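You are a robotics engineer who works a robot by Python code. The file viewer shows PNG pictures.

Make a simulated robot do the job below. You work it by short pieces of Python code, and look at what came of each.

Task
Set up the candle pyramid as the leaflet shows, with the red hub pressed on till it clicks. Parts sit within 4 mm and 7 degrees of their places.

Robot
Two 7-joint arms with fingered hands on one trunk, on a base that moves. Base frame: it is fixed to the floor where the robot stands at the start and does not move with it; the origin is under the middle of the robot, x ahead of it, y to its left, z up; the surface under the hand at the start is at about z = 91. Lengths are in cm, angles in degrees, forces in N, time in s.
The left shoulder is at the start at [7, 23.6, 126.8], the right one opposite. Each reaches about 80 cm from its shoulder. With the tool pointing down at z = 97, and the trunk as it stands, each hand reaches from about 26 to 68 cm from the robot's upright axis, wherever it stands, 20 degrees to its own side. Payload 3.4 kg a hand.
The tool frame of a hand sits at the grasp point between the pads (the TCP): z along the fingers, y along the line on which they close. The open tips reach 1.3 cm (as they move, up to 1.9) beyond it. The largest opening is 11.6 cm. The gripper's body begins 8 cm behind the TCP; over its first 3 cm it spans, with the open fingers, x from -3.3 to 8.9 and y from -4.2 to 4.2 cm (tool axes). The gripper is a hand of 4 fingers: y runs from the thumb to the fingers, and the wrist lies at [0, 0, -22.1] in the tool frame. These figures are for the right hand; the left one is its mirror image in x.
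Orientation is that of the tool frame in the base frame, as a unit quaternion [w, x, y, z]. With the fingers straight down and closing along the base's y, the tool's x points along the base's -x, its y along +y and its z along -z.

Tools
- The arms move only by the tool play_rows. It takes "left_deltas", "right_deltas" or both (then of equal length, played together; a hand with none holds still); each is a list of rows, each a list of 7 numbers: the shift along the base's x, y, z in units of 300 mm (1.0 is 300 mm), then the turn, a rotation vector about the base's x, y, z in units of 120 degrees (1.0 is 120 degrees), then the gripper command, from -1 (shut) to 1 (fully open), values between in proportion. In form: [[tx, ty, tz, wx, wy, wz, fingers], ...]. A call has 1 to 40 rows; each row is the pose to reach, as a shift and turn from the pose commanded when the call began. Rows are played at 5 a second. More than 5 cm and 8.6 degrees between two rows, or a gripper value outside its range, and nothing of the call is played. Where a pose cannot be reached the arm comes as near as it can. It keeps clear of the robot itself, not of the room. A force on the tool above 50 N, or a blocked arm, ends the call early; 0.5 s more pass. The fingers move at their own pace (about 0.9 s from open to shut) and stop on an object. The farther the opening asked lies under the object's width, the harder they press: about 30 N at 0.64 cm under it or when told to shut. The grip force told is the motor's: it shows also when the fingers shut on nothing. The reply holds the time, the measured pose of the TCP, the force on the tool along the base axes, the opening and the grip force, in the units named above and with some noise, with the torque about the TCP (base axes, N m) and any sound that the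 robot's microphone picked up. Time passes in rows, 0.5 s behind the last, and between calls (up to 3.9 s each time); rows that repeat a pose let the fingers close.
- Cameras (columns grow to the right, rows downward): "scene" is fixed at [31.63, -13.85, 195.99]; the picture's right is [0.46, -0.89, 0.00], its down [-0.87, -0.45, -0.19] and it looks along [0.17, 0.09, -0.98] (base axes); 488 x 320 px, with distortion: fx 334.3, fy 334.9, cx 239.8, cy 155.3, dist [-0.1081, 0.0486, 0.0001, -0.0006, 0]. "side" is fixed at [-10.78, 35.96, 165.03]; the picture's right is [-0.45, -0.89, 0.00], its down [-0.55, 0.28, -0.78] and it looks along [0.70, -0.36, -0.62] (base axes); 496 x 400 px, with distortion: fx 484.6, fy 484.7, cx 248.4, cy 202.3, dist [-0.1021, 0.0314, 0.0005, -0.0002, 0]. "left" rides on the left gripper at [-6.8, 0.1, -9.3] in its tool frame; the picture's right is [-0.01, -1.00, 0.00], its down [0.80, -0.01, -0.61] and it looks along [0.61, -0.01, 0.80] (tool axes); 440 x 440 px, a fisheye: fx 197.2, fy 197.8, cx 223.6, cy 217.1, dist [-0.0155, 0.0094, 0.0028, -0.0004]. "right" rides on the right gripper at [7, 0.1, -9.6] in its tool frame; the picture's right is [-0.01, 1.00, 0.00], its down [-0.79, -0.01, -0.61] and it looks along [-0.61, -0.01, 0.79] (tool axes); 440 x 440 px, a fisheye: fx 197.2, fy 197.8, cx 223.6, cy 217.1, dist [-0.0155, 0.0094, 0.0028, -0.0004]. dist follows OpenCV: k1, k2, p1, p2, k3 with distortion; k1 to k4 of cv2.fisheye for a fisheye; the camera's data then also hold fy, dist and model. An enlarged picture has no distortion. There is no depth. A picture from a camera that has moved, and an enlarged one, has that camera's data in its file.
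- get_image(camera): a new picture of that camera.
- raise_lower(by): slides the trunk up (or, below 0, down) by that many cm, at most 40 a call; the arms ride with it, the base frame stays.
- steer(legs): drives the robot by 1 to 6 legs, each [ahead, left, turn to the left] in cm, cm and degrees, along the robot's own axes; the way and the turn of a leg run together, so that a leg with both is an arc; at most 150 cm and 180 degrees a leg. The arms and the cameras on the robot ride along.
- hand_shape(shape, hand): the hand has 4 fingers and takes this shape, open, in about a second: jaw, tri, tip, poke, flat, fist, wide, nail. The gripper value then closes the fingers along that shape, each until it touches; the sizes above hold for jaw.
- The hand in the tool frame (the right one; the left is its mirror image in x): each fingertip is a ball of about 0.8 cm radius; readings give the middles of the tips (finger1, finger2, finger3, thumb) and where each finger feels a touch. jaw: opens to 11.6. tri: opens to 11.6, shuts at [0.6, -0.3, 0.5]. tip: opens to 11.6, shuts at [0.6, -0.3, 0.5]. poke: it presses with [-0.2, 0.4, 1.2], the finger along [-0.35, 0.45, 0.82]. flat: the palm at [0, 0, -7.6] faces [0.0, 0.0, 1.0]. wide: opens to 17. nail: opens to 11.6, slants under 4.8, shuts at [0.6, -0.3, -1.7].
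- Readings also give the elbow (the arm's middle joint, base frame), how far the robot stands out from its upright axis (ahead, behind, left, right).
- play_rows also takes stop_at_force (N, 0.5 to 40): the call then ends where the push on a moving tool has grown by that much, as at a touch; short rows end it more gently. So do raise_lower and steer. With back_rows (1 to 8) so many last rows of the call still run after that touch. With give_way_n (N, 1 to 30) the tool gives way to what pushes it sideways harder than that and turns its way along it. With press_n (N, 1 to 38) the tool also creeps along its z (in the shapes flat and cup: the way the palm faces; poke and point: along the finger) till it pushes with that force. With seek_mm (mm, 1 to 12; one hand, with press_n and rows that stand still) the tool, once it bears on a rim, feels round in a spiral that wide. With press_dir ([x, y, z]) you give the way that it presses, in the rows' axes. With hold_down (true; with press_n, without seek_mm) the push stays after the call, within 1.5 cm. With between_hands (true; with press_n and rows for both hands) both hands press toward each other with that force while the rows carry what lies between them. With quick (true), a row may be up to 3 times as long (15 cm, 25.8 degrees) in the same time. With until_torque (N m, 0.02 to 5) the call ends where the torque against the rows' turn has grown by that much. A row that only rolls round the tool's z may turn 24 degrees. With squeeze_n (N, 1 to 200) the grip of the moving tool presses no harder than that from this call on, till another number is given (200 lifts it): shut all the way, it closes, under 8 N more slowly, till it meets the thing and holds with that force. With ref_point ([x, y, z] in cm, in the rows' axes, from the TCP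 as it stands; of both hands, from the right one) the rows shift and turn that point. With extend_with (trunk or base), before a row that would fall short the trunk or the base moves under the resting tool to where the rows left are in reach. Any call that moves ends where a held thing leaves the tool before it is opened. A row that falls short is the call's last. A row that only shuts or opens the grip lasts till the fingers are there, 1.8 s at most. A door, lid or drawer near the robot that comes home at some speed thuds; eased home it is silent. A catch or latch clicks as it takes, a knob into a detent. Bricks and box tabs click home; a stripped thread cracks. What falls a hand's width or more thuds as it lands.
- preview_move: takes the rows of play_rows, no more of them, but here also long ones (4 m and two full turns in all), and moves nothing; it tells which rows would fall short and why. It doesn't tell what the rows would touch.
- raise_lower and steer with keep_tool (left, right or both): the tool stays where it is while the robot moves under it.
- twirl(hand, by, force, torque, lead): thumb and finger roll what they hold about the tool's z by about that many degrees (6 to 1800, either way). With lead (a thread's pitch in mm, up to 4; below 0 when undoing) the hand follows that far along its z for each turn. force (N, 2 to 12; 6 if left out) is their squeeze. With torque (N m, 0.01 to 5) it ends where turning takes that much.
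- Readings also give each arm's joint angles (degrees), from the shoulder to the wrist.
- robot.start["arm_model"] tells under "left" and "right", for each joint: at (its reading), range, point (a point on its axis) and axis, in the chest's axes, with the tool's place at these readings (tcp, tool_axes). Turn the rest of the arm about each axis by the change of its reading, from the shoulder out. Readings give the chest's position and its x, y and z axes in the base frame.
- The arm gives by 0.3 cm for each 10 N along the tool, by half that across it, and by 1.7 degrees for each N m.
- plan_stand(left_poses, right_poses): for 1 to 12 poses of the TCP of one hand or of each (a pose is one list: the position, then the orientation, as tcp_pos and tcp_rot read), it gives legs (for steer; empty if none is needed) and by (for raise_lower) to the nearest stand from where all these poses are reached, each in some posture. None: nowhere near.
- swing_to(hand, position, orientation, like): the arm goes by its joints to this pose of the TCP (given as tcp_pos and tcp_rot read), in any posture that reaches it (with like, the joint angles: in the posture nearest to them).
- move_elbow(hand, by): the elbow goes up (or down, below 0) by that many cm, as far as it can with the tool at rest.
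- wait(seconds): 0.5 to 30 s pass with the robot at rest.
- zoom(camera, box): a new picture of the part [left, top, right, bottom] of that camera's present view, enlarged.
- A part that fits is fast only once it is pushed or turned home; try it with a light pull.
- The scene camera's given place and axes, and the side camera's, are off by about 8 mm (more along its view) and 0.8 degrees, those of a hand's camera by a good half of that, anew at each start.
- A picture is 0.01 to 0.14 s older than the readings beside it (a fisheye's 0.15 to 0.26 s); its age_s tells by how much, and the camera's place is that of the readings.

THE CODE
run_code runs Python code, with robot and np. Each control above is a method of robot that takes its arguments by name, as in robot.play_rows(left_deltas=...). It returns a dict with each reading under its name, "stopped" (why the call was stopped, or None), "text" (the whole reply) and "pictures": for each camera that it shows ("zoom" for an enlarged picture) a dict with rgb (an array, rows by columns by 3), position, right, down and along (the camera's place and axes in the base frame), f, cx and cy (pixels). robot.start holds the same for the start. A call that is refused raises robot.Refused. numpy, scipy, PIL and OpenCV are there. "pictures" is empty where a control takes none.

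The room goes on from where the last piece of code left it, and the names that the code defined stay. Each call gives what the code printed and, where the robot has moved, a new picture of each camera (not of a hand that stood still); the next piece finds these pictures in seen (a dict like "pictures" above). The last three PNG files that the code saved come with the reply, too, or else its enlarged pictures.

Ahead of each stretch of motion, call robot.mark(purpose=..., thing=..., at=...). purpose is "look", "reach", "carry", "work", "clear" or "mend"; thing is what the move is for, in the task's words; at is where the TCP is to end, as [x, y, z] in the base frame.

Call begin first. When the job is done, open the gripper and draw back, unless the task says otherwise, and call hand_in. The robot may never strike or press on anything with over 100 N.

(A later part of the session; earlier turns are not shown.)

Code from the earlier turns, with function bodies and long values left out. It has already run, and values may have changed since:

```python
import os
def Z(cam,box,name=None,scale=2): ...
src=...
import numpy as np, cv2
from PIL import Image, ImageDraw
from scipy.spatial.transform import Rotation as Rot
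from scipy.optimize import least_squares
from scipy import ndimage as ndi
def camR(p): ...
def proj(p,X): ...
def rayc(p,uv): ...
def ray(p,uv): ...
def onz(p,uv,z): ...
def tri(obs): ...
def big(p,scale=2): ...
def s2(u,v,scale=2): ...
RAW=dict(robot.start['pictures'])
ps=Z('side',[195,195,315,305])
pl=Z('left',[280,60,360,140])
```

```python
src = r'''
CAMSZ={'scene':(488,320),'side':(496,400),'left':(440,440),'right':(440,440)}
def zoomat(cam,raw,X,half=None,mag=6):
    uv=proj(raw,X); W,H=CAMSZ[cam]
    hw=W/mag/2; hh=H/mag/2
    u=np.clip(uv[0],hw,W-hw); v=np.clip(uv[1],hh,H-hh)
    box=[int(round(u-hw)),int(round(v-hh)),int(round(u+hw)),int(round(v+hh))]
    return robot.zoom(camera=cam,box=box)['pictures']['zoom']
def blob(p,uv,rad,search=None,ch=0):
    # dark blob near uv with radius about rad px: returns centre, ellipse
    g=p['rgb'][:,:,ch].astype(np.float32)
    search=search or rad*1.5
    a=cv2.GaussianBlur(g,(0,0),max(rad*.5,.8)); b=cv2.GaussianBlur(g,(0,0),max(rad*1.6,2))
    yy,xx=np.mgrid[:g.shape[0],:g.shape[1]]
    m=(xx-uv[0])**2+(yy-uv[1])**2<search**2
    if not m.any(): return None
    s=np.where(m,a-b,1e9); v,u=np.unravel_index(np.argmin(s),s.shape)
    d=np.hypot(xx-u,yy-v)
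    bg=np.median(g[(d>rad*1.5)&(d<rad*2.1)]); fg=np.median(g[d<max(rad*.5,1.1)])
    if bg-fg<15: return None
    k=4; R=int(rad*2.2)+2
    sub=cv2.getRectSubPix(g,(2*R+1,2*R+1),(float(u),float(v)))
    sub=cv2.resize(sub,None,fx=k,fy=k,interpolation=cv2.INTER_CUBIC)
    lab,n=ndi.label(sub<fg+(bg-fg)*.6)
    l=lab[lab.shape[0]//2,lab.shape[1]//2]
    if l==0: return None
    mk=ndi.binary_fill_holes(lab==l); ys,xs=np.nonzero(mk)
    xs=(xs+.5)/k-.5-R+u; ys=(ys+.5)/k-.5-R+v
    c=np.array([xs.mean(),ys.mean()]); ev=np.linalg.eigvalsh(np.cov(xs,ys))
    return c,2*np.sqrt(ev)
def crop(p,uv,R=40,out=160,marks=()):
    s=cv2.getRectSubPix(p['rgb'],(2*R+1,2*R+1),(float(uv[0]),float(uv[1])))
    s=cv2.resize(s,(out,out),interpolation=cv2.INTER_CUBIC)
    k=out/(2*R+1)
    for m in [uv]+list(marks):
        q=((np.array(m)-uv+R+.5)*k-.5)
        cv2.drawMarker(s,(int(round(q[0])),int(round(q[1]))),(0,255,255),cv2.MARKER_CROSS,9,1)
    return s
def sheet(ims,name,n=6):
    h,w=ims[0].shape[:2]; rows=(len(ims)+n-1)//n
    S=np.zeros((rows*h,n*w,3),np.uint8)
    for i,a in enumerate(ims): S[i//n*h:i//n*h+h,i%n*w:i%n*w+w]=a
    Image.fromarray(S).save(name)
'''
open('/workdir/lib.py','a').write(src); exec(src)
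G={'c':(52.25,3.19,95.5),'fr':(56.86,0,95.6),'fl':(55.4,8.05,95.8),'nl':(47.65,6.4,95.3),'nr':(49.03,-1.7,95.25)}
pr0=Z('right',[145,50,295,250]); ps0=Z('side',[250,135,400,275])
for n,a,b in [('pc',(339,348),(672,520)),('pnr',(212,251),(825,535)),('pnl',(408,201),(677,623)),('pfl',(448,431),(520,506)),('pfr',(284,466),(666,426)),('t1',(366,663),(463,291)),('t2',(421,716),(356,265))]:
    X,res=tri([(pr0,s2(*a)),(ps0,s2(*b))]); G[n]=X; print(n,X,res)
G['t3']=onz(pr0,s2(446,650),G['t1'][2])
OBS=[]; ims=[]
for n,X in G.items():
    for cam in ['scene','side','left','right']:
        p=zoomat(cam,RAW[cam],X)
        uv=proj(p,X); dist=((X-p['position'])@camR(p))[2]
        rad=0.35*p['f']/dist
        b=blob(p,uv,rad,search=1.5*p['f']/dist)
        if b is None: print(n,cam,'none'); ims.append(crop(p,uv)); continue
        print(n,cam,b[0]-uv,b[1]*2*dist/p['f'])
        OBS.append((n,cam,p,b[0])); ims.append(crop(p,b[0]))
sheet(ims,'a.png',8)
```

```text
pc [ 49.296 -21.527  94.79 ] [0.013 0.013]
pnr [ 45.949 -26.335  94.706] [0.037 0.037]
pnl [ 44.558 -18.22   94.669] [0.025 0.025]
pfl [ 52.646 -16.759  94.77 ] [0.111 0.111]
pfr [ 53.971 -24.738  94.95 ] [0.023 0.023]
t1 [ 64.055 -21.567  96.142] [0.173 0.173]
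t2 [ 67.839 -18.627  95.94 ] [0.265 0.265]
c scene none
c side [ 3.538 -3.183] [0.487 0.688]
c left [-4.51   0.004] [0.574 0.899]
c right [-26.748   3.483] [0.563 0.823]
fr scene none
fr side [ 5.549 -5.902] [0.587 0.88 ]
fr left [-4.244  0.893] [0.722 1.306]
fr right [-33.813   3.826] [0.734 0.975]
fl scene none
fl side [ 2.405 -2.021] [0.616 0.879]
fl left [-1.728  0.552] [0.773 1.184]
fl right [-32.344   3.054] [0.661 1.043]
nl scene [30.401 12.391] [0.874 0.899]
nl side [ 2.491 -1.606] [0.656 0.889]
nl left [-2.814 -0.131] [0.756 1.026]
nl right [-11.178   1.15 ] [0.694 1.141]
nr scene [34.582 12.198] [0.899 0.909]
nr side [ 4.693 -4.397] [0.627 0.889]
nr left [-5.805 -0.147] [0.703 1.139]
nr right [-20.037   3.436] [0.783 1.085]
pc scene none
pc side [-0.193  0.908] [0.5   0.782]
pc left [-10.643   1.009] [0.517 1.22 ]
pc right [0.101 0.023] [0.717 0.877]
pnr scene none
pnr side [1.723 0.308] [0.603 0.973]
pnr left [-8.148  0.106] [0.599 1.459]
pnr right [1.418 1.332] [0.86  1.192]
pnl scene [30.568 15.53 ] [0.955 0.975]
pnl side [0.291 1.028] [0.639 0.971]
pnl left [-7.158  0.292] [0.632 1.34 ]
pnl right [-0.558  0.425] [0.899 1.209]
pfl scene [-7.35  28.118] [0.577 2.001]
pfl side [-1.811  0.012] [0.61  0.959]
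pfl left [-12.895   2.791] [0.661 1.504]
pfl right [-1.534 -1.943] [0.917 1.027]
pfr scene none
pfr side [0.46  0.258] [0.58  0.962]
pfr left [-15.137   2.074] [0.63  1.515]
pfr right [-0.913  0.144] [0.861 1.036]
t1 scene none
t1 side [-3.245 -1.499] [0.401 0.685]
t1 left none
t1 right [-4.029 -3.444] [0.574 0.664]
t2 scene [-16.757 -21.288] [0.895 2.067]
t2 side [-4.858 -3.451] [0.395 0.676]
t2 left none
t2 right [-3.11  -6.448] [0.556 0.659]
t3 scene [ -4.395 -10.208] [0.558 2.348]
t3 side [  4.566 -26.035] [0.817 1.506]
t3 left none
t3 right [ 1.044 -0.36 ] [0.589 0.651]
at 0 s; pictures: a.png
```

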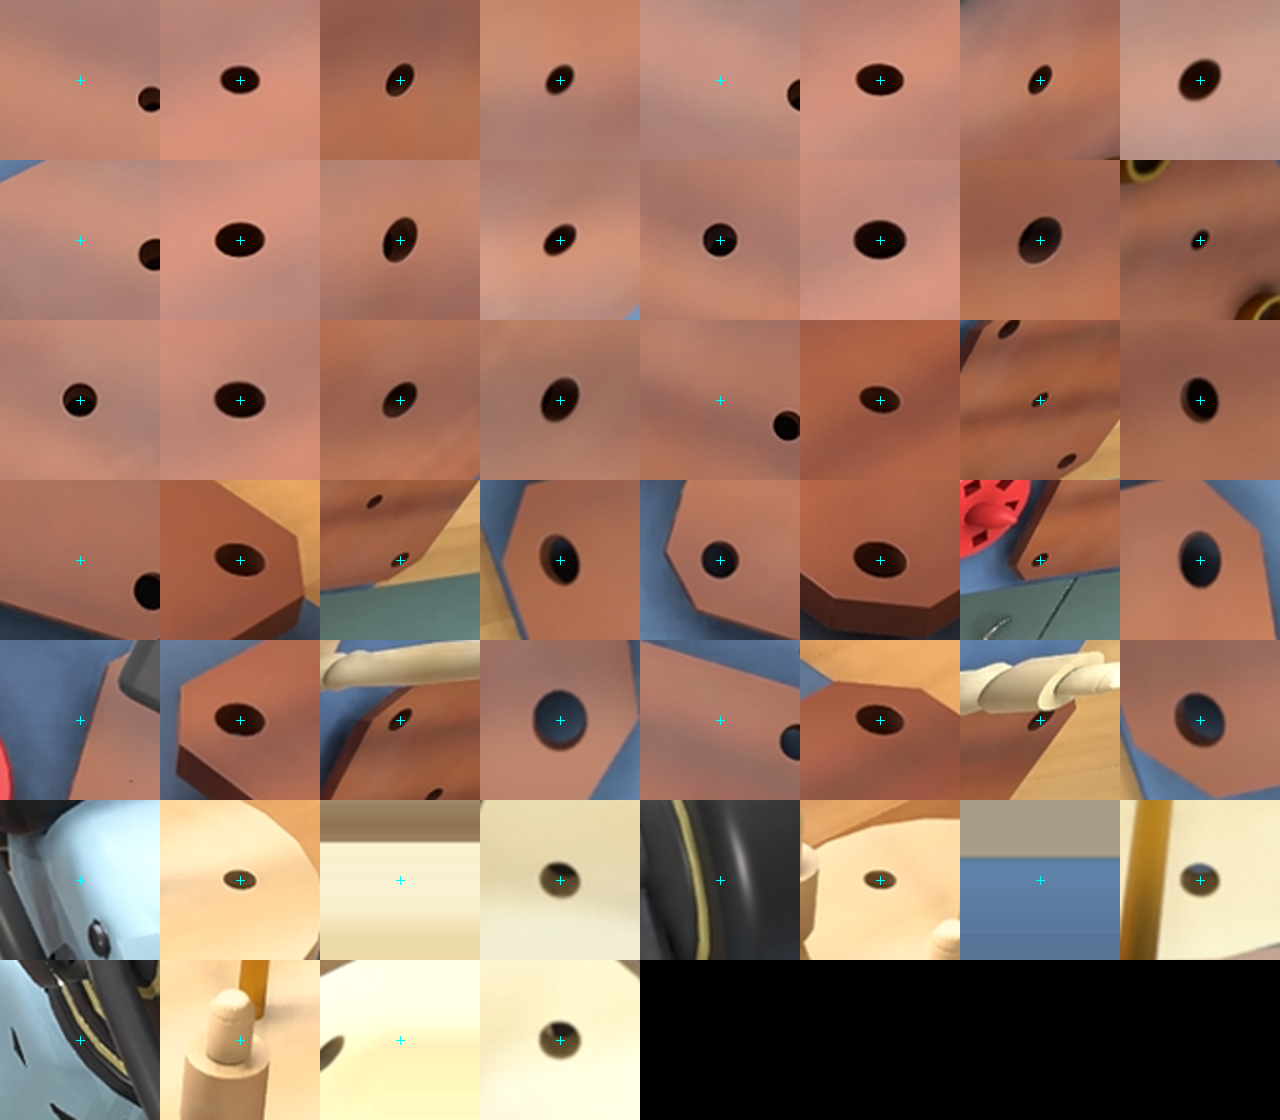

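```python
src = r'''
CAL={c:np.zeros(6) for c in ['scene','side','left','right']}
def cor(p,cam=None,cal=None):
    cam=cam or p['cam']
    c=CAL[cam] if cal is None else cal
    R=camR(p); q=dict(p); R2=R@Rot.from_rotvec(np.radians(c[3:])).as_matrix()
    q['position']=p['position']+R@c[:3]; q['right'],q['down'],q['along']=R2.T
    return q
def lite(p): return {k:v for k,v in p.items() if k!='rgb'}
def find(cam,raw,X,r=0.4,search=0.8,mag=6,ch=0):
    X=np.array(X,float)
    p=zoomat(cam,cor(raw,cam),X,mag=mag); p['cam']=cam; q=cor(p)
    uv=proj(q,X); dist=((X-q['position'])@camR(q))[2]
    H,W=p['rgb'].shape[:2]
    if not(5<uv[0]<W-5 and 5<uv[1]<H-5): return p,uv,None
    b=blob(p,uv,r*p['f']/dist*.85,search=search*p['f']/dist,ch=ch)
    if b is None: return p,uv,None
    return p,uv,(b[0],b[1]*2*dist/p['f'])
'''
open('/workdir/lib.py','a').write(src); exec(src)
bad={('pfl','scene'),('t2','scene'),('t3','scene'),('t3','side'),('pfr','left')}
OB=[(n,cam,lite(p),uv,'s0') for n,cam,p,uv in OBS if (n,cam) not in bad]
PTS={k:np.array(v,float) for k,v in G.items()}
GROUPS=[['c','fr','fl','nl','nr'],['pc','pnr','pnl','pfl','pfr'],['t1','t2','t3']]
GSIG=[0.01,0.01,0.05]
EXTRA=[]
def BA(verbose=True,shot_t=0.03,shot_r=0.08):
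    cams=['scene','side','left','right']
    names=sorted({o[0] for o in OB}); shots=sorted({(o[1],o[4]) for o in OB if o[1] in('left','right')})
    x0=np.concatenate([CAL[c] for c in cams]+[PTS[n] for n in names]+[np.zeros(6*len(shots))])
    pre=[(camR(o[2]),rayc(o[2],o[3])) for o in OB]
    ni={n:i for i,n in enumerate(names)}; si={s:i for i,s in enumerate(shots)}
    Rs=np.array([a for a,b in pre]); ds=np.array([b for a,b in pre]); ts=np.array([o[2]['position'] for o in OB])
    ci=np.array([cams.index(o[1]) for o in OB]); pi=np.array([ni[o[0]] for o in OB]); shi=np.array([si.get((o[1],o[4]),len(shots)) for o in OB])
    sg=np.array([o[5] if len(o)>5 else 0.015 for o in OB])
    e1=np.cross(ds,[0,1,0.]); e1/=np.linalg.norm(e1,axis=1)[:,None]; e2=np.cross(ds,e1)
    def f(x,full=False):
        C=x[:24].reshape(4,6); P=x[24:24+3*len(names)].reshape(-1,3); S=x[24+3*len(names):].reshape(-1,6)
        c=C[ci]+np.vstack([S,np.zeros(6)])[shi]
        v=np.einsum('nji,nj->ni',Rs,P[pi]-ts)-c[:,:3]
        v=Rot.from_rotvec(np.radians(c[:,3:])).inv().apply(v)
        r=np.stack([(v*e1).sum(1),(v*e2).sum(1)],1)
        if full: return r
        out=[(r/sg[:,None]).ravel(),(C[:2]/[.5,.5,.8,.5,.5,.5]).ravel(),(C[2:]/[.3,.3,.4,.3,.3,.3]).ravel(),(S/([shot_t]*3+[shot_r]*3)).ravel()]
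        for g,s in zip(GROUPS,GSIG):
            z=np.array([P[ni[n],2] for n in g if n in ni])
            if len(z): out.append((z-z.mean())/s)
        for n,X,s in EXTRA:
            if n in ni: out.append((P[ni[n]]-X)/s)
        return np.concatenate(out)
    s=least_squares(f,x0,loss='soft_l1',f_scale=2.)
    x=s.x; cov=np.linalg.pinv(s.jac.T@s.jac); sd=np.sqrt(np.diag(cov))
    for i,c in enumerate(cams):
        CAL[c]=x[6*i:6*i+6]
        if verbose: print(c,CAL[c],'+-',sd[6*i:6*i+6])
    for i,n in enumerate(names):
        PTS[n]=x[24+3*i:27+3*i]
        if verbose: print(n,PTS[n],'+-',sd[24+3*i:27+3*i])
    r=f(x,True); print('rms',np.sqrt((r**2).mean()))
    for o,rr in zip(OB,r):
        if np.linalg.norm(rr)>0.06: print('  res',o[0],o[1],o[4],rr)
    if verbose:
        for sname,v in zip(shots,x[24+3*len(names):].reshape(-1,6)): print(sname,v)
BA()
ims=[]
for n in ['c','fr','fl','pc','pnr','pfr']:
    p,uv,b=find('scene',RAW['scene'],PTS[n])
    print(n,b[0]-uv,b[1]); OB.append((n,'scene',lite(p),b[0],'s0')); ims.append(crop(p,b[0]))
BA()
```

```text
scene [-0.244 -0.074  1.489  0.152 -0.517 -0.01 ] +- [0.463 0.442 0.569 0.266 0.276 0.189]
side [-0.156  0.654  0.044 -0.117  0.124 -0.38 ] +- [0.308 0.323 0.58  0.117 0.166 0.139]
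left [-0.129  0.137 -0.72   0.234 -0.418 -0.232] +- [0.242 0.247 0.281 0.172 0.17  0.172]
right [-0.397 -0.013  0.021 -0.155  0.165  0.053] +- [0.293 0.249 0.254 0.188 0.162 0.168]
c [52.723  2.648 93.82 ] +- [0.248 0.235 0.389]
fl [56.128  7.543 93.818] +- [0.258 0.234 0.389]
fr [57.619 -0.769 93.816] +- [0.262 0.244 0.389]
nl [47.824  6.055 93.817] +- [0.24  0.229 0.389]
nr [49.305 -2.26  93.823] +- [0.243 0.242 0.389]
pc [ 49.468 -22.029  93.458] +- [0.256 0.325 0.393]
pfl [ 52.873 -17.127  93.455] +- [0.257 0.3   0.393]
pfr [ 54.371 -25.445  93.456] +- [0.269 0.346 0.394]
pnl [ 44.573 -18.621  93.456] +- [0.249 0.305 0.393]
pnr [ 46.056 -26.945  93.457] +- [0.258 0.352 0.394]
t1 [ 64.929 -22.264  94.434] +- [0.306 0.334 0.393]
t2 [ 68.677 -19.115  94.409] +- [0.323 0.32  0.393]
t3 [ 64.094 -17.451  94.422] +- [0.3   0.308 0.397]
rms 0.004101069957468309
('left', 's0') [-0.001  0.001 -0.003  0.016 -0.025 -0.015]
('right', 's0') [-0.003 -0.     0.    -0.011  0.011  0.004]
c [-0.117  0.309] [0.689 0.703]
fr [-0.029  0.098] [0.858 0.895]
fl [0.122 0.156] [0.863 0.901]
pc [ 0.758 -0.425] [0.764 0.785]
pnr [ 0.45  -0.513] [0.938 0.972]
pfr [ 0.543 -0.323] [0.943 0.98 ]
scene [-0.087  0.039  1.554  0.227 -0.623  0.042] +- [0.39  0.387 0.558 0.229 0.227 0.181]
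side [-0.209  0.696  0.107 -0.089  0.141 -0.385] +- [0.299 0.318 0.577 0.111 0.163 0.137]
left [-0.151  0.159 -0.704  0.272 -0.401 -0.229] +- [0.242 0.247 0.281 0.169 0.165 0.171]
right [-0.348  0.011  0.021 -0.132  0.161  0.042] +- [0.277 0.244 0.253 0.179 0.159 0.167]
c [52.717  2.677 93.855] +- [0.248 0.229 0.387]
fl [56.125  7.565 93.852] +- [0.258 0.23  0.387]
fr [57.612 -0.739 93.851] +- [0.262 0.237 0.387]
nl [47.827  6.083 93.852] +- [0.24  0.225 0.386]
nr [49.306 -2.226 93.858] +- [0.242 0.234 0.386]
pc [ 49.477 -21.987  93.493] +- [0.255 0.313 0.391]
pfl [ 52.873 -17.084  93.492] +- [0.257 0.289 0.39 ]
pfr [ 54.372 -25.399  93.492] +- [0.268 0.335 0.391]
pnl [ 44.576 -18.572  93.492] +- [0.248 0.293 0.391]
pnr [ 46.065 -26.892  93.495] +- [0.257 0.34  0.391]
t1 [ 64.913 -22.213  94.482] +- [0.306 0.322 0.389]
t2 [ 68.654 -19.067  94.459] +- [0.322 0.309 0.389]
t3 [ 64.078 -17.405  94.471] +- [0.299 0.297 0.393]
rms 0.004982458749642958
('left', 's0') [-0.001  0.002 -0.003  0.018 -0.024 -0.015]
('right', 's0') [-0.003  0.     0.    -0.009  0.011  0.003]
at 0 s; pictures: 083_zoom.png, 084_zoom.png, 085_zoom.png
```

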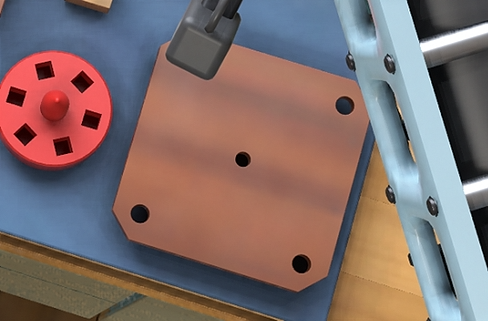

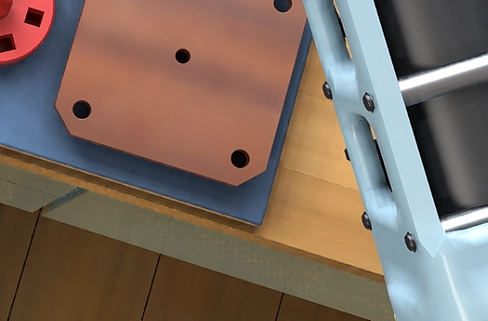

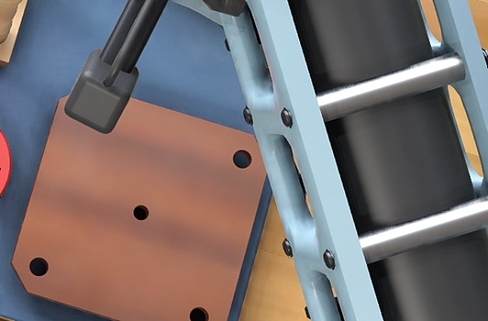

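```python
src = r'''
def view(cam,raw,X,mag=6):
    p=zoomat(cam,cor(raw,cam),np.array(X,float),mag=mag); p['cam']=cam; return p
def show(p,name=None,pts=(),lines=(),scale=2,grid=True):
    im=big(p,scale); d=ImageDraw.Draw(im); q=cor(p)
    T=lambda X:(proj(q,X)+.5)*scale-.5
    if grid:
        for u in range(0,im.width,100): d.line([(u,0),(u,8)],fill=(255,255,0)); d.text((u+2,8),str(u),fill=(255,255,0))
        for v in range(0,im.height,100): d.line([(0,v),(8,v)],fill=(255,255,0)); d.text((10,v),str(v),fill=(255,255,0))
    for X in pts:
        u,v=T(X); d.line([(u-5,v),(u+5,v)],fill=(0,255,255)); d.line([(u,v-5),(u,v+5)],fill=(0,255,255))
    for L in lines:
        d.line([tuple(a) for a in T(np.array(L,float))],fill=(0,255,0))
    if name: im.save(name)
    return im
def circ(c,r,n=40):
    a=np.linspace(0,2*np.pi,n+1); return np.array(c,float)+r*np.stack([np.cos(a),np.sin(a),0*a],1)
def TRI(*obs):
    return tri([(cor(p),s2(*uv)) for p,uv in obs])
def ONZ(p,uv,z): return onz(cor(p),s2(*uv),z)
'''
open('/workdir/lib.py','a').write(src); exec(src)
tc=(PTS['t1']+PTS['t2']+PTS['t3'])/3; print(tc,[np.linalg.norm(PTS[k]-tc) for k in ['t1','t2','t3']])
a=view('side',RAW['side'],[41,2.5,95],6); show(a,'a.png')
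b=view('right',RAW['right'],tc+[0,0,8],5); show(b,'b.png',pts=[tc])
c=view('side',RAW['side'],tc+[0,0,2],6); show(c,'c.png',pts=[tc])
```

```text
[ 65.882 -19.561  94.471] [np.float64(2.8227153636280566), np.float64(2.8164247259146813), np.float64(2.8110112013766537)]
at 0 s; pictures: a.png, b.png, c.png
```

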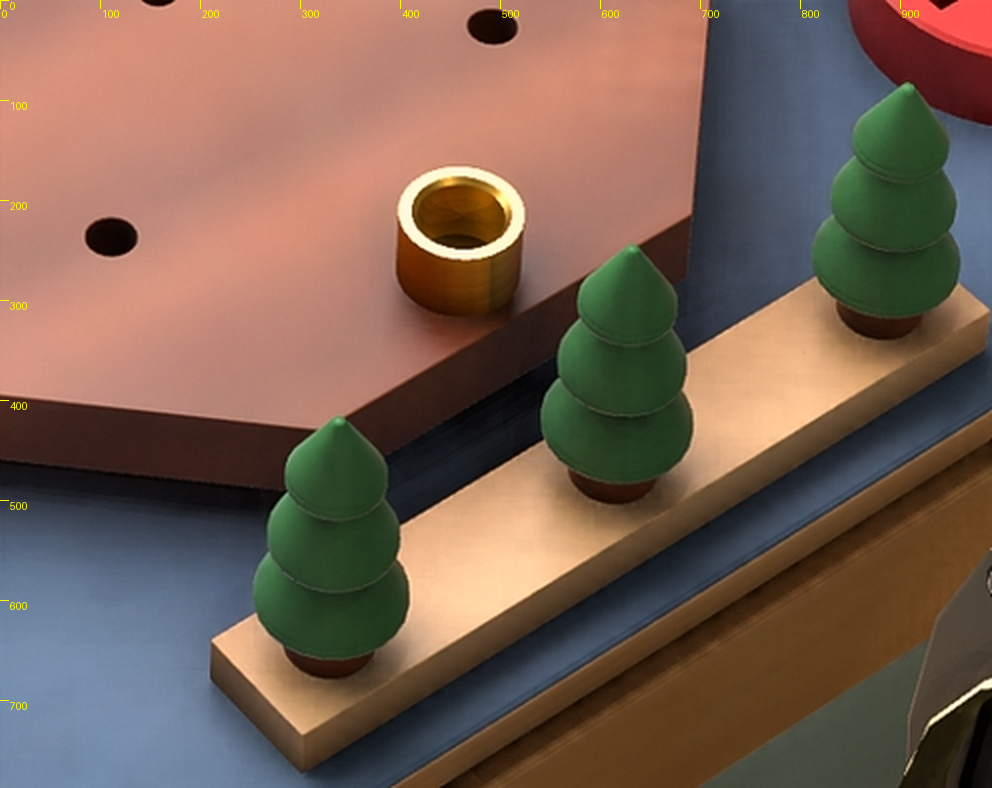

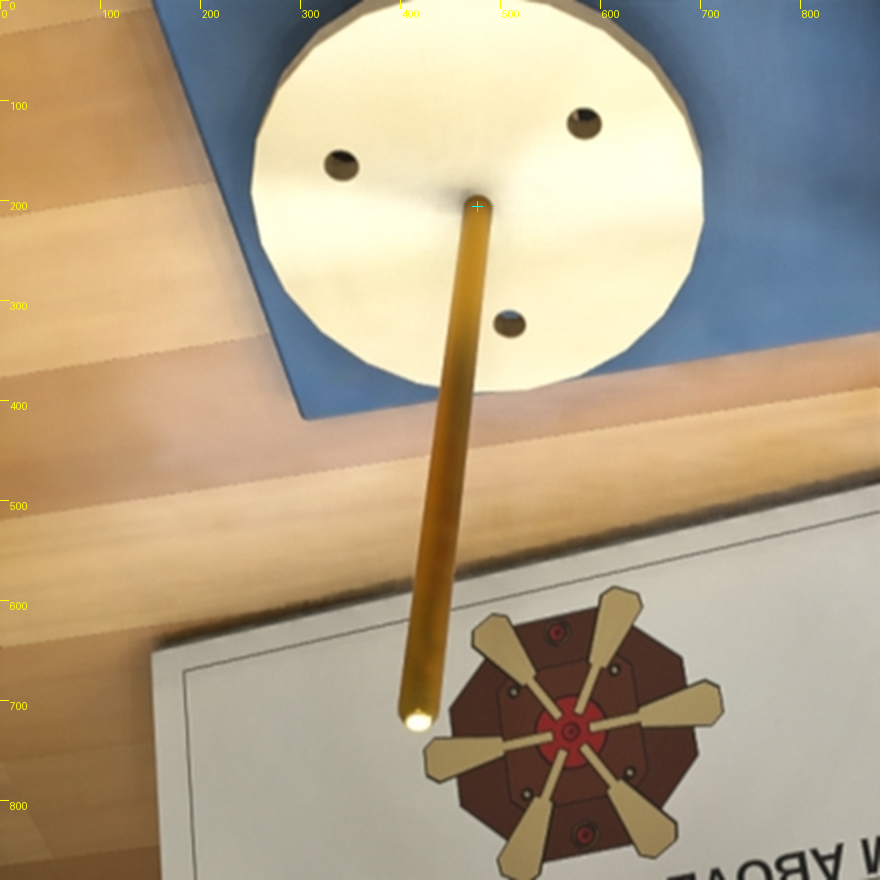

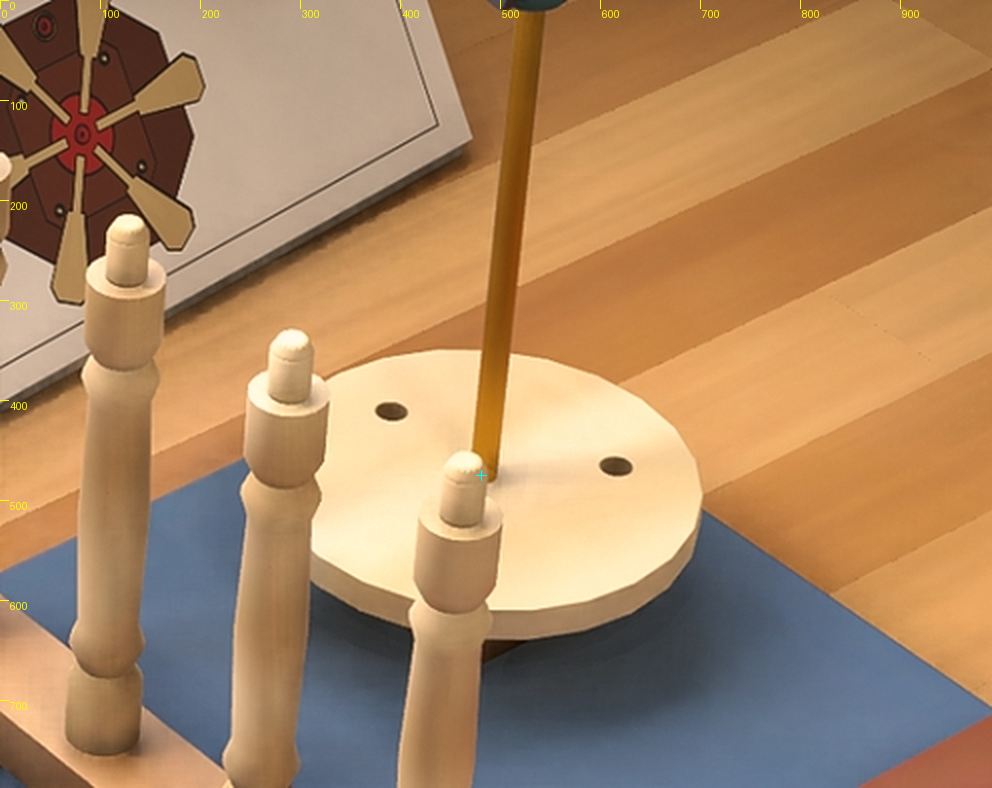

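```python
src = r'''
def AXZ(p,uv,xy):
    q=cor(p); d=ray(q,s2(*uv)); o=q['position']
    t=((np.array(xy[:2])-o[:2])@d[:2])/(d[:2]@d[:2]); X=o+t*d
    return X[2],np.linalg.norm(X[:2]-xy[:2])
'''
open('/workdir/lib.py','a').write(src); exec(src)
print('spindle top',AXZ(b,(418,721),tc))
print('disc r',np.linalg.norm(ONZ(b,(251,190),tc[2])-tc),np.linalg.norm(ONZ(b,(704,210),tc[2])-tc))
print('rod dia',np.linalg.norm(ONZ(b,(463,207),tc[2])-ONZ(b,(492,210),tc[2])))
sT=a; sP=c
a=view('scene',RAW['scene'],[41,1,95],6); show(a,'a.png'); scT=a
b2=view('right',RAW['right'],[58,-10,101],3); show(b2,'b.png'); rP=b2
c=view('side',RAW['side'],[60,-9,99],4); show(c,'c.png'); sP2=c
```

```text
spindle top (np.float64(108.99092767454974), np.float64(0.037647298407009935))
disc r 4.507604505868829 4.522468706793422
rod dia 0.5810264893490046
at 0 s; pictures: a.png, b.png, c.png
```

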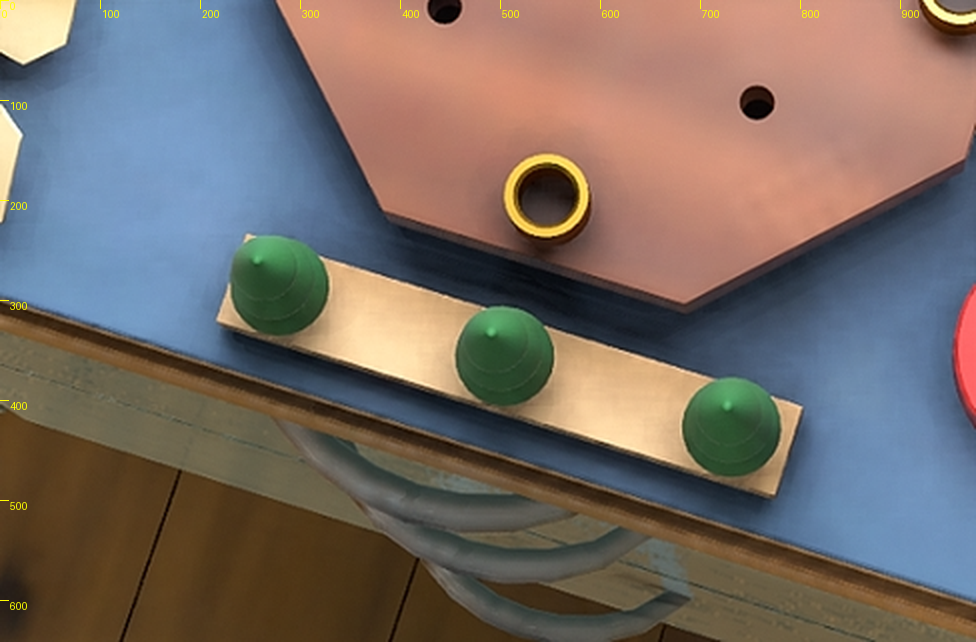

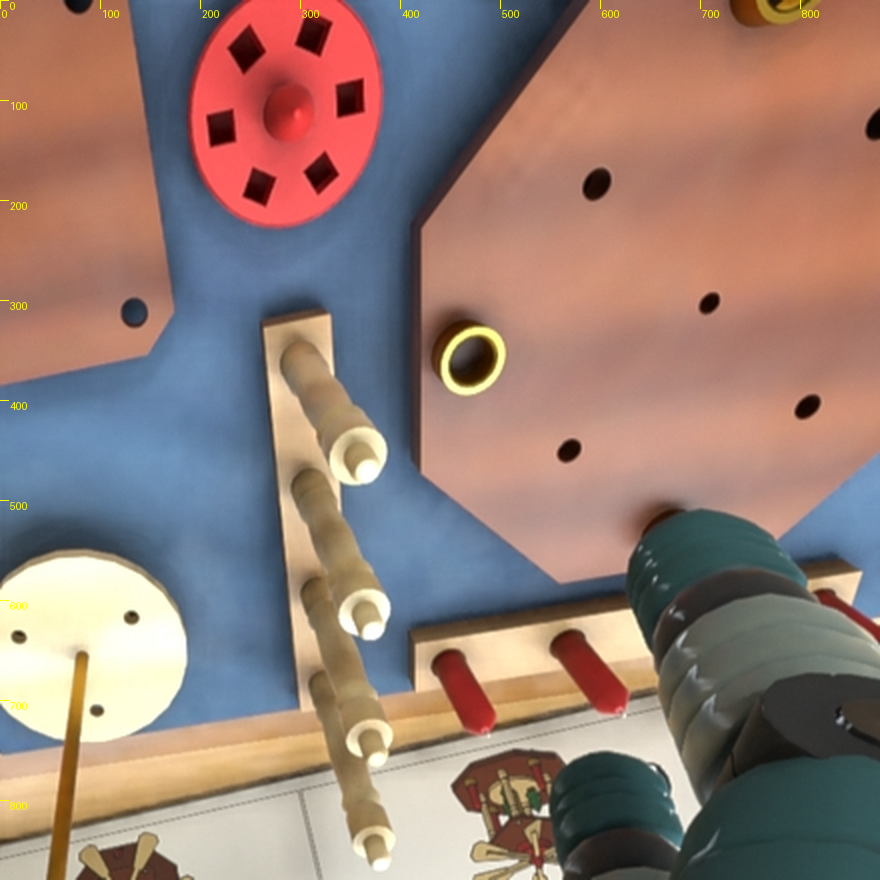

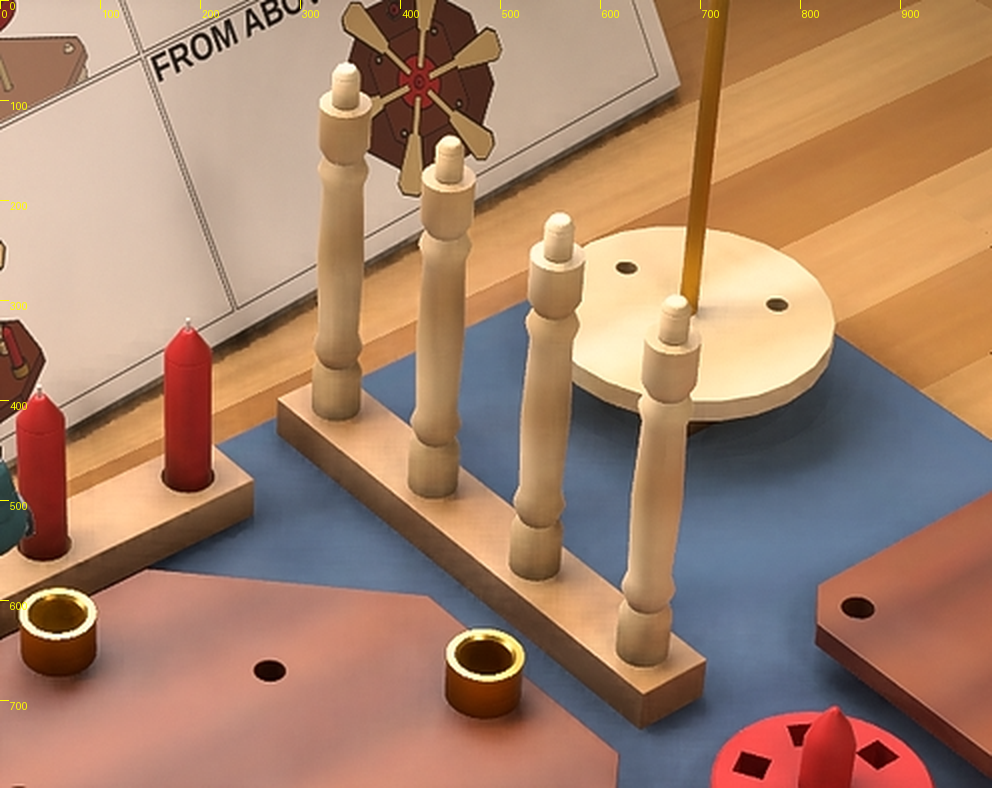

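```python
for n,a_,b_ in [('treeL',(338,421),(258,260)),('treeM',(632,249),(491,332)),('treeR',(908,87),(727,406))]:
    X,res=TRI((sT,a_),(scT,b_)); print(n,X,res); PTS[n]=X
print('rack top corner',TRI((sT,(304,735)),(scT,(217,320))),TRI((sT,(989,311)),(scT,(775,495))))
X=TRI((sT,(304,735)),(scT,(217,320)))[0]; print('mat',AXZ(sT,(303,771),X))
xy=PTS['treeM']
for nm,uv in [('t1 L',(577,303)),('t1 R',(678,305)),('t2 L',(557,362)),('t2 R',(687,368)),('t3 L',(541,416)),('t3 R',(692,424)),('trunk L',(568,470)),('trunk R',(657,477))]:
    print(nm,AXZ(sT,uv,xy))
for n,a_,b_ in [('P1',(676,302),(367,470)),('P2',(560,218),(372,630)),('P3',(451,142),(378,759)),('P4',(346,68),(380,862))]:
    X,res=TRI((sP2,a_),(rP,b_)); print(n,X,res); PTS[n]=X
X=TRI((sP2,(640,698)),(rP,(331,314)))[0]; print('post rack',X,AXZ(sP2,(641,727),X))
xy=PTS['P2']
for nm,uv in [('tip',(291,335)),('peg L',(269,360)),('peg R',(313,362)),('sh L',(248,385)),('sh R',(329,391)),('hd bot L',(244,448)),('hd bot R',(326,452)),('bead L',(240,492)),('bead R',(321,497)),('neck L',(244,520)),('neck R',(312,524)),('belly L',(234,650)),('belly R',(308,650)),('bead2 L',(222,764)),('bead2R',(300,768))]:
    print(nm,AXZ(sP,uv,xy))
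for nm,uv in [('foot L',(510,560)),('foot R',(561,563))]: print(nm,AXZ(sP2,uv,xy))
a=view('side',RAW['side'],[65,4,94],4); show(a,'a.png'); sC=a
b=view('scene',RAW['scene'],[65,4,94],5); show(b,'b.png'); scC=b
c=view('side',RAW['side'],[46,-13,94],6); show(c,'c.png'); sH=c
```

```text
treeL [39.532  6.34  97.739] [0.012 0.012]
treeM [40.586  0.417 97.769] [0.003 0.003]
treeR [41.635 -5.526 97.796] [0.001 0.001]
rack top corner (array([38.08 ,  7.59 , 92.449]), array([0.015, 0.015])) (array([40.74 , -7.209, 92.419]), array([0.019, 0.019]))
mat (np.float64(91.53957422283007), np.float64(0.022656706721834584))
t1 L (np.float64(96.38719959856213), np.float64(0.799002452077486))
t1 R (np.float64(96.59521394888557), np.float64(0.8208439824553654))
t2 L (np.float64(94.94553786299137), np.float64(1.0431877030696803))
t2 R (np.float64(95.14041238428707), np.float64(1.0675003147106503))
t3 L (np.float64(93.60678420347891), np.float64(1.2332604143852648))
t3 R (np.float64(93.81524812516145), np.float64(1.242098494251866))
trunk L (np.float64(92.33476241069035), np.float64(0.716365640686545))
trunk R (np.float64(92.40641425857044), np.float64(0.7591587047529912))
P1 [ 54.7   -11.033 105.076] [0. 0.]
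P2 [ 59.243 -10.239 105.115] [0.023 0.023]
P3 [ 63.761  -9.405 105.117] [0.015 0.015]
P4 [ 68.336  -8.615 105.05 ] [0.044 0.044]
post rack [ 53.121 -10.065  92.708] (np.float64(91.62869096258694), np.float64(0.09916290419380672))
tip (np.float64(105.17375514747872), np.float64(0.029602838346722032))
peg L (np.float64(104.58801448956015), np.float64(0.3912228379034236))
peg R (np.float64(104.61454345506652), np.float64(0.40416621178086654))
sh L (np.float64(104.00139620516505), np.float64(0.7375248690694796))
sh R (np.float64(103.99943525179589), np.float64(0.7353058608115458))
hd bot L (np.float64(102.57652694000721), np.float64(0.7276506770141562))
hd bot R (np.float64(102.623928477589), np.float64(0.7729655910076736))
bead L (np.float64(101.5649944691198), np.float64(0.7428174689447978))
bead R (np.float64(101.58907994783318), np.float64(0.7501236538409056))
neck L (np.float64(100.92476485711022), np.float64(0.6318529582032791))
neck R (np.float64(100.95022086925272), np.float64(0.6259853468580605))
belly L (np.float64(97.84273139666313), np.float64(0.6417600879135128))
belly R (np.float64(97.98063061289427), np.float64(0.7451151177605535))
bead2 L (np.float64(95.04038452064552), np.float64(0.7124055524942562))
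bead2R (np.float64(95.09445341286671), np.float64(0.7796369067336302))
foot L (np.float64(92.95119803668727), np.float64(0.6946660852198596))
foot R (np.float64(92.99334234603107), np.float64(0.7783055510957262))
at 0 s; pictures: a.png, b.png, c.png
```

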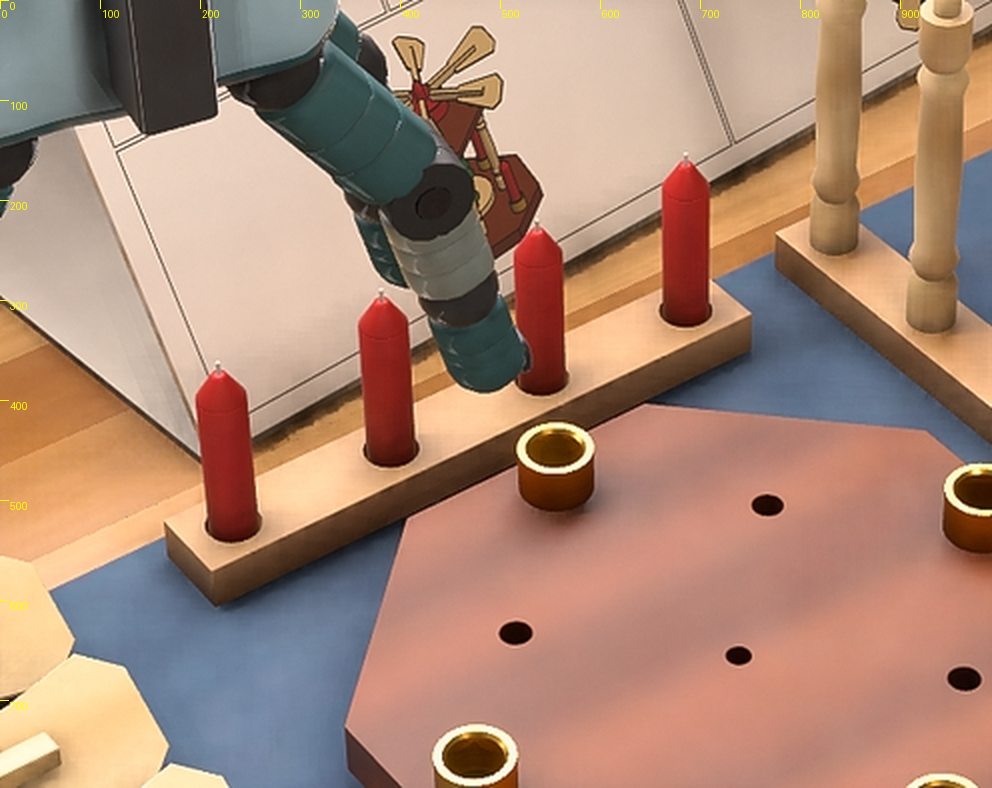

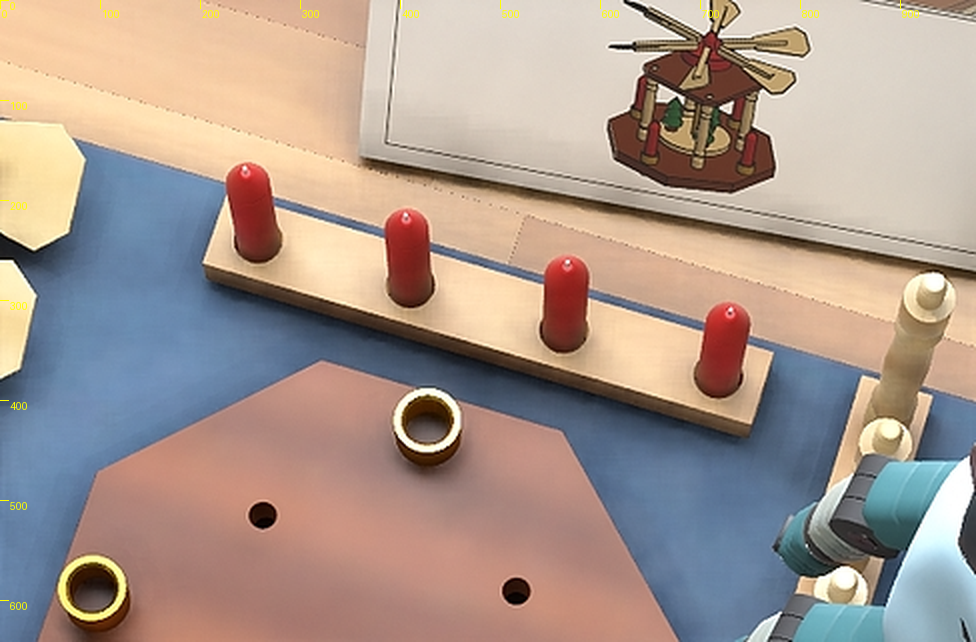

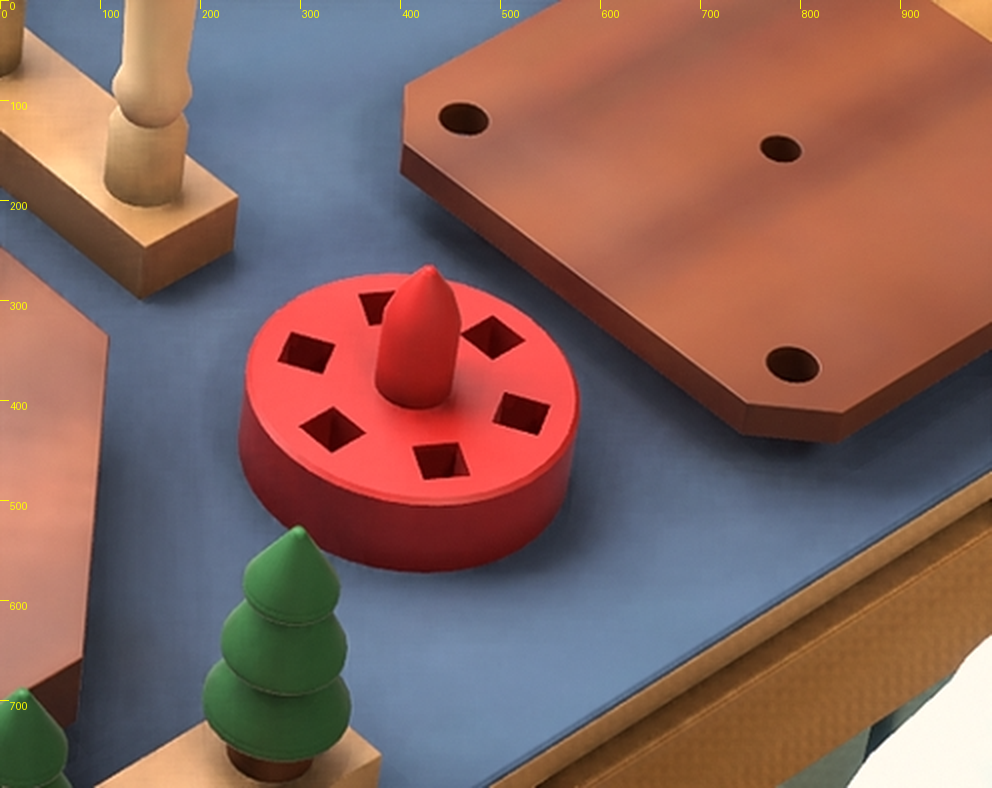

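```python
for n,a_,b_ in [('K1',(217,364),(245,169)),('K2',(381,291),(406,215)),('K3',(537,223),(567,262)),('K4',(686,155),(731,309))]:
    X,res=TRI((sC,a_),(scC,b_)); print(n,X,res); PTS[n]=X
X=TRI((sC,(214,571)),(scC,(203,265)))[0]; print('candle rack',X,AXZ(sC,(216,605),X))
xy=PTS['K2']
for nm,uv in [('cone top',(381,299)),('sh L',(358,330)),('sh R',(409,329)),('foot L',(366,451)),('foot R',(415,451))]: print(nm,AXZ(sC,uv,xy))
X,res=TRI((sC,(555,446)),(scC,(427,421))); print('cup far',X,res, X-PTS['c']); PTS['uf']=X
print('cup r',AXZ(sC,(516,448),X),AXZ(sC,(525,447),X),AXZ(sC,(587,445),X),AXZ(sC,(595,446),X))
X,res=TRI((sT,(461,213)),(scT,(547,196))); print('cup near',X,res, X-PTS['c']); PTS['un']=X
print('cup r',AXZ(sT,(397,212),X),AXZ(sT,(412,211),X),AXZ(sT,(511,215),X),AXZ(sT,(525,215),X))
print('leaflet corner',TRI((sC,(199,458)),(scC,(362,157))))
print('hub tip',TRI((sH,(429,269)),(rP,(297,113))))
hh=[]
for a_,b_ in [((306,352),(321,173)),((332,429),(350,98)),((441,461),(313,35)),((521,414),(246,48)),((492,339),(221,128))]:
    X,res=TRI((sH,a_),(rP,b_)); print(X,res); hh.append(X)
hc=(hh[0]+hh[3]+hh[1]+hh[4])/4; print('hub c',hc,[(np.linalg.norm((h-hc)[:2]),np.degrees(np.arctan2(*(h-hc)[1::-1]))) for h in hh]); PTS['hub']=hc
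for nm,uv in [('rim L',(246,378)),('rim R',(580,397)),('bot L',(239,440)),('knob L',(376,381)),('knob R',(454,385)),('knob top L',(384,316)),('knob top R',(461,320)),('tip',(429,267))]: print(nm,AXZ(sH,uv,hc))
print('hole corners',[ONZ(sH,uv,hc[2]) for uv in [(412,445),(459,442),(470,476),(421,480)]])
for uv,uv2 in [((745,403),(740,434)),((843,413),(837,442)),((402,143),(401,173))]:
    X=ONZ(sH,uv,PTS['pc'][2]); print('plate corner',X,X-PTS['pc'],AXZ(sH,uv2,X))
a=view('side',RAW['side'],[59,22,94],6); show(a,'a.png'); sB=a
b=view('left',RAW['left'],[58,20,94],4); show(b,'b.png'); lB=b
c=view('scene',RAW['scene'],[42,16,94],6); show(c,'c.png'); scB=c
```

```text
K1 [64.587 12.353 98.587] [0.02 0.02]
K2 [65.524  7.202 98.586] [0.001 0.001]
K3 [66.435  2.076 98.556] [0.018 0.018]
K4 [67.372 -3.089 98.595] [0.016 0.016]
candle rack [62.971 13.533 92.849] (np.float64(91.57747254477755), np.float64(0.04460115091284777))
cone top (np.float64(98.30476727246867), np.float64(0.014627302762178534))
sh L (np.float64(97.25774303069267), np.float64(0.7006617504424134))
sh R (np.float64(97.18015075708873), np.float64(0.707491523601961))
foot L (np.float64(92.79698512215647), np.float64(0.7019025328428239))
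foot R (np.float64(92.67670613071921), np.float64(0.6851248228024654))
cup far [60.891  4.13  95.345] [0.026 0.026] [8.174 1.453 1.49 ]
cup r (np.float64(95.33828509218749), np.float64(1.0952485208949314)) (np.float64(95.36050693092209), np.float64(0.8475941687402445)) (np.float64(95.37230117129633), np.float64(0.8554430874264162)) (np.float64(95.33258258266292), np.float64(1.0747336259382563))
cup near [44.513  1.188 95.239] [0.011 0.011] [-8.204 -1.489  1.384]
cup r (np.float64(95.17210746337548), np.float64(1.0791238266115275)) (np.float64(95.21518851771944), np.float64(0.8295464866608286)) (np.float64(95.29473018292231), np.float64(0.8242867166077971)) (np.float64(95.32654824751425), np.float64(1.0569435301729306))
leaflet corner (array([69.6  , 11.378, 90.752]), array([0.246, 0.246]))
hub tip (array([ 47.43 , -12.27 ,  96.078]), array([0.013, 0.013]))
[ 48.96  -10.976  93.292] [0.009 0.009]
[ 47.064 -10.289  93.298] [0.009 0.009]
[ 45.556 -11.597  93.258] [0.008 0.008]
[ 45.859 -13.568  93.293] [0.024 0.024]
[ 47.77  -14.25   93.243] [0.01 0.01]
hub c [ 47.413 -12.271  93.282] [(np.float64(2.0171287760387013), np.float64(39.932013571104065)), (np.float64(2.012555258194693), np.float64(100.00121769483547)), (np.float64(1.9753054267675085), np.float64(160.0626438285402)), (np.float64(2.024242007736508), np.float64(-140.14176363434146)), (np.float64(2.0112796604436727), np.float64(-79.78616422830572))]
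rim L (np.float64(92.86839918760222), np.float64(2.9960094717625894))
rim R (np.float64(93.70194944048542), np.float64(2.954544164119474))
bot L (np.float64(91.29372561439091), np.float64(2.986237771211051))
knob L (np.float64(93.19941716056081), np.float64(0.670264177100429))
knob R (np.float64(93.40601151394375), np.float64(0.7180485323755579))
knob top L (np.float64(94.8086307958428), np.float64(0.6912513769384661))
knob top R (np.float64(95.00258824852878), np.float64(0.6662332213671507))
tip (np.float64(96.13884692971847), np.float64(0.028764754316134122))
hole corners [array([ 46.101, -11.351,  93.282]), array([ 45.789, -12.149,  93.282]), array([ 44.986, -11.834,  93.282]), array([ 45.292, -10.996,  93.282])]
plate corner [ 44.147 -17.191  93.493] [-5.329  4.796  0.   ] (np.float64(92.72165651515678), np.float64(0.019843526347958246))
plate corner [ 43.15  -18.615  93.493] [-6.327  3.372  0.   ] (np.float64(92.76740620005118), np.float64(0.003344720769367127))
plate corner [ 52.812 -15.632  93.493] [3.336 6.355 0.   ] (np.float64(92.74265923369884), np.float64(0.059792363328458484))
at 0 s; pictures: a.png, b.png, c.png
```

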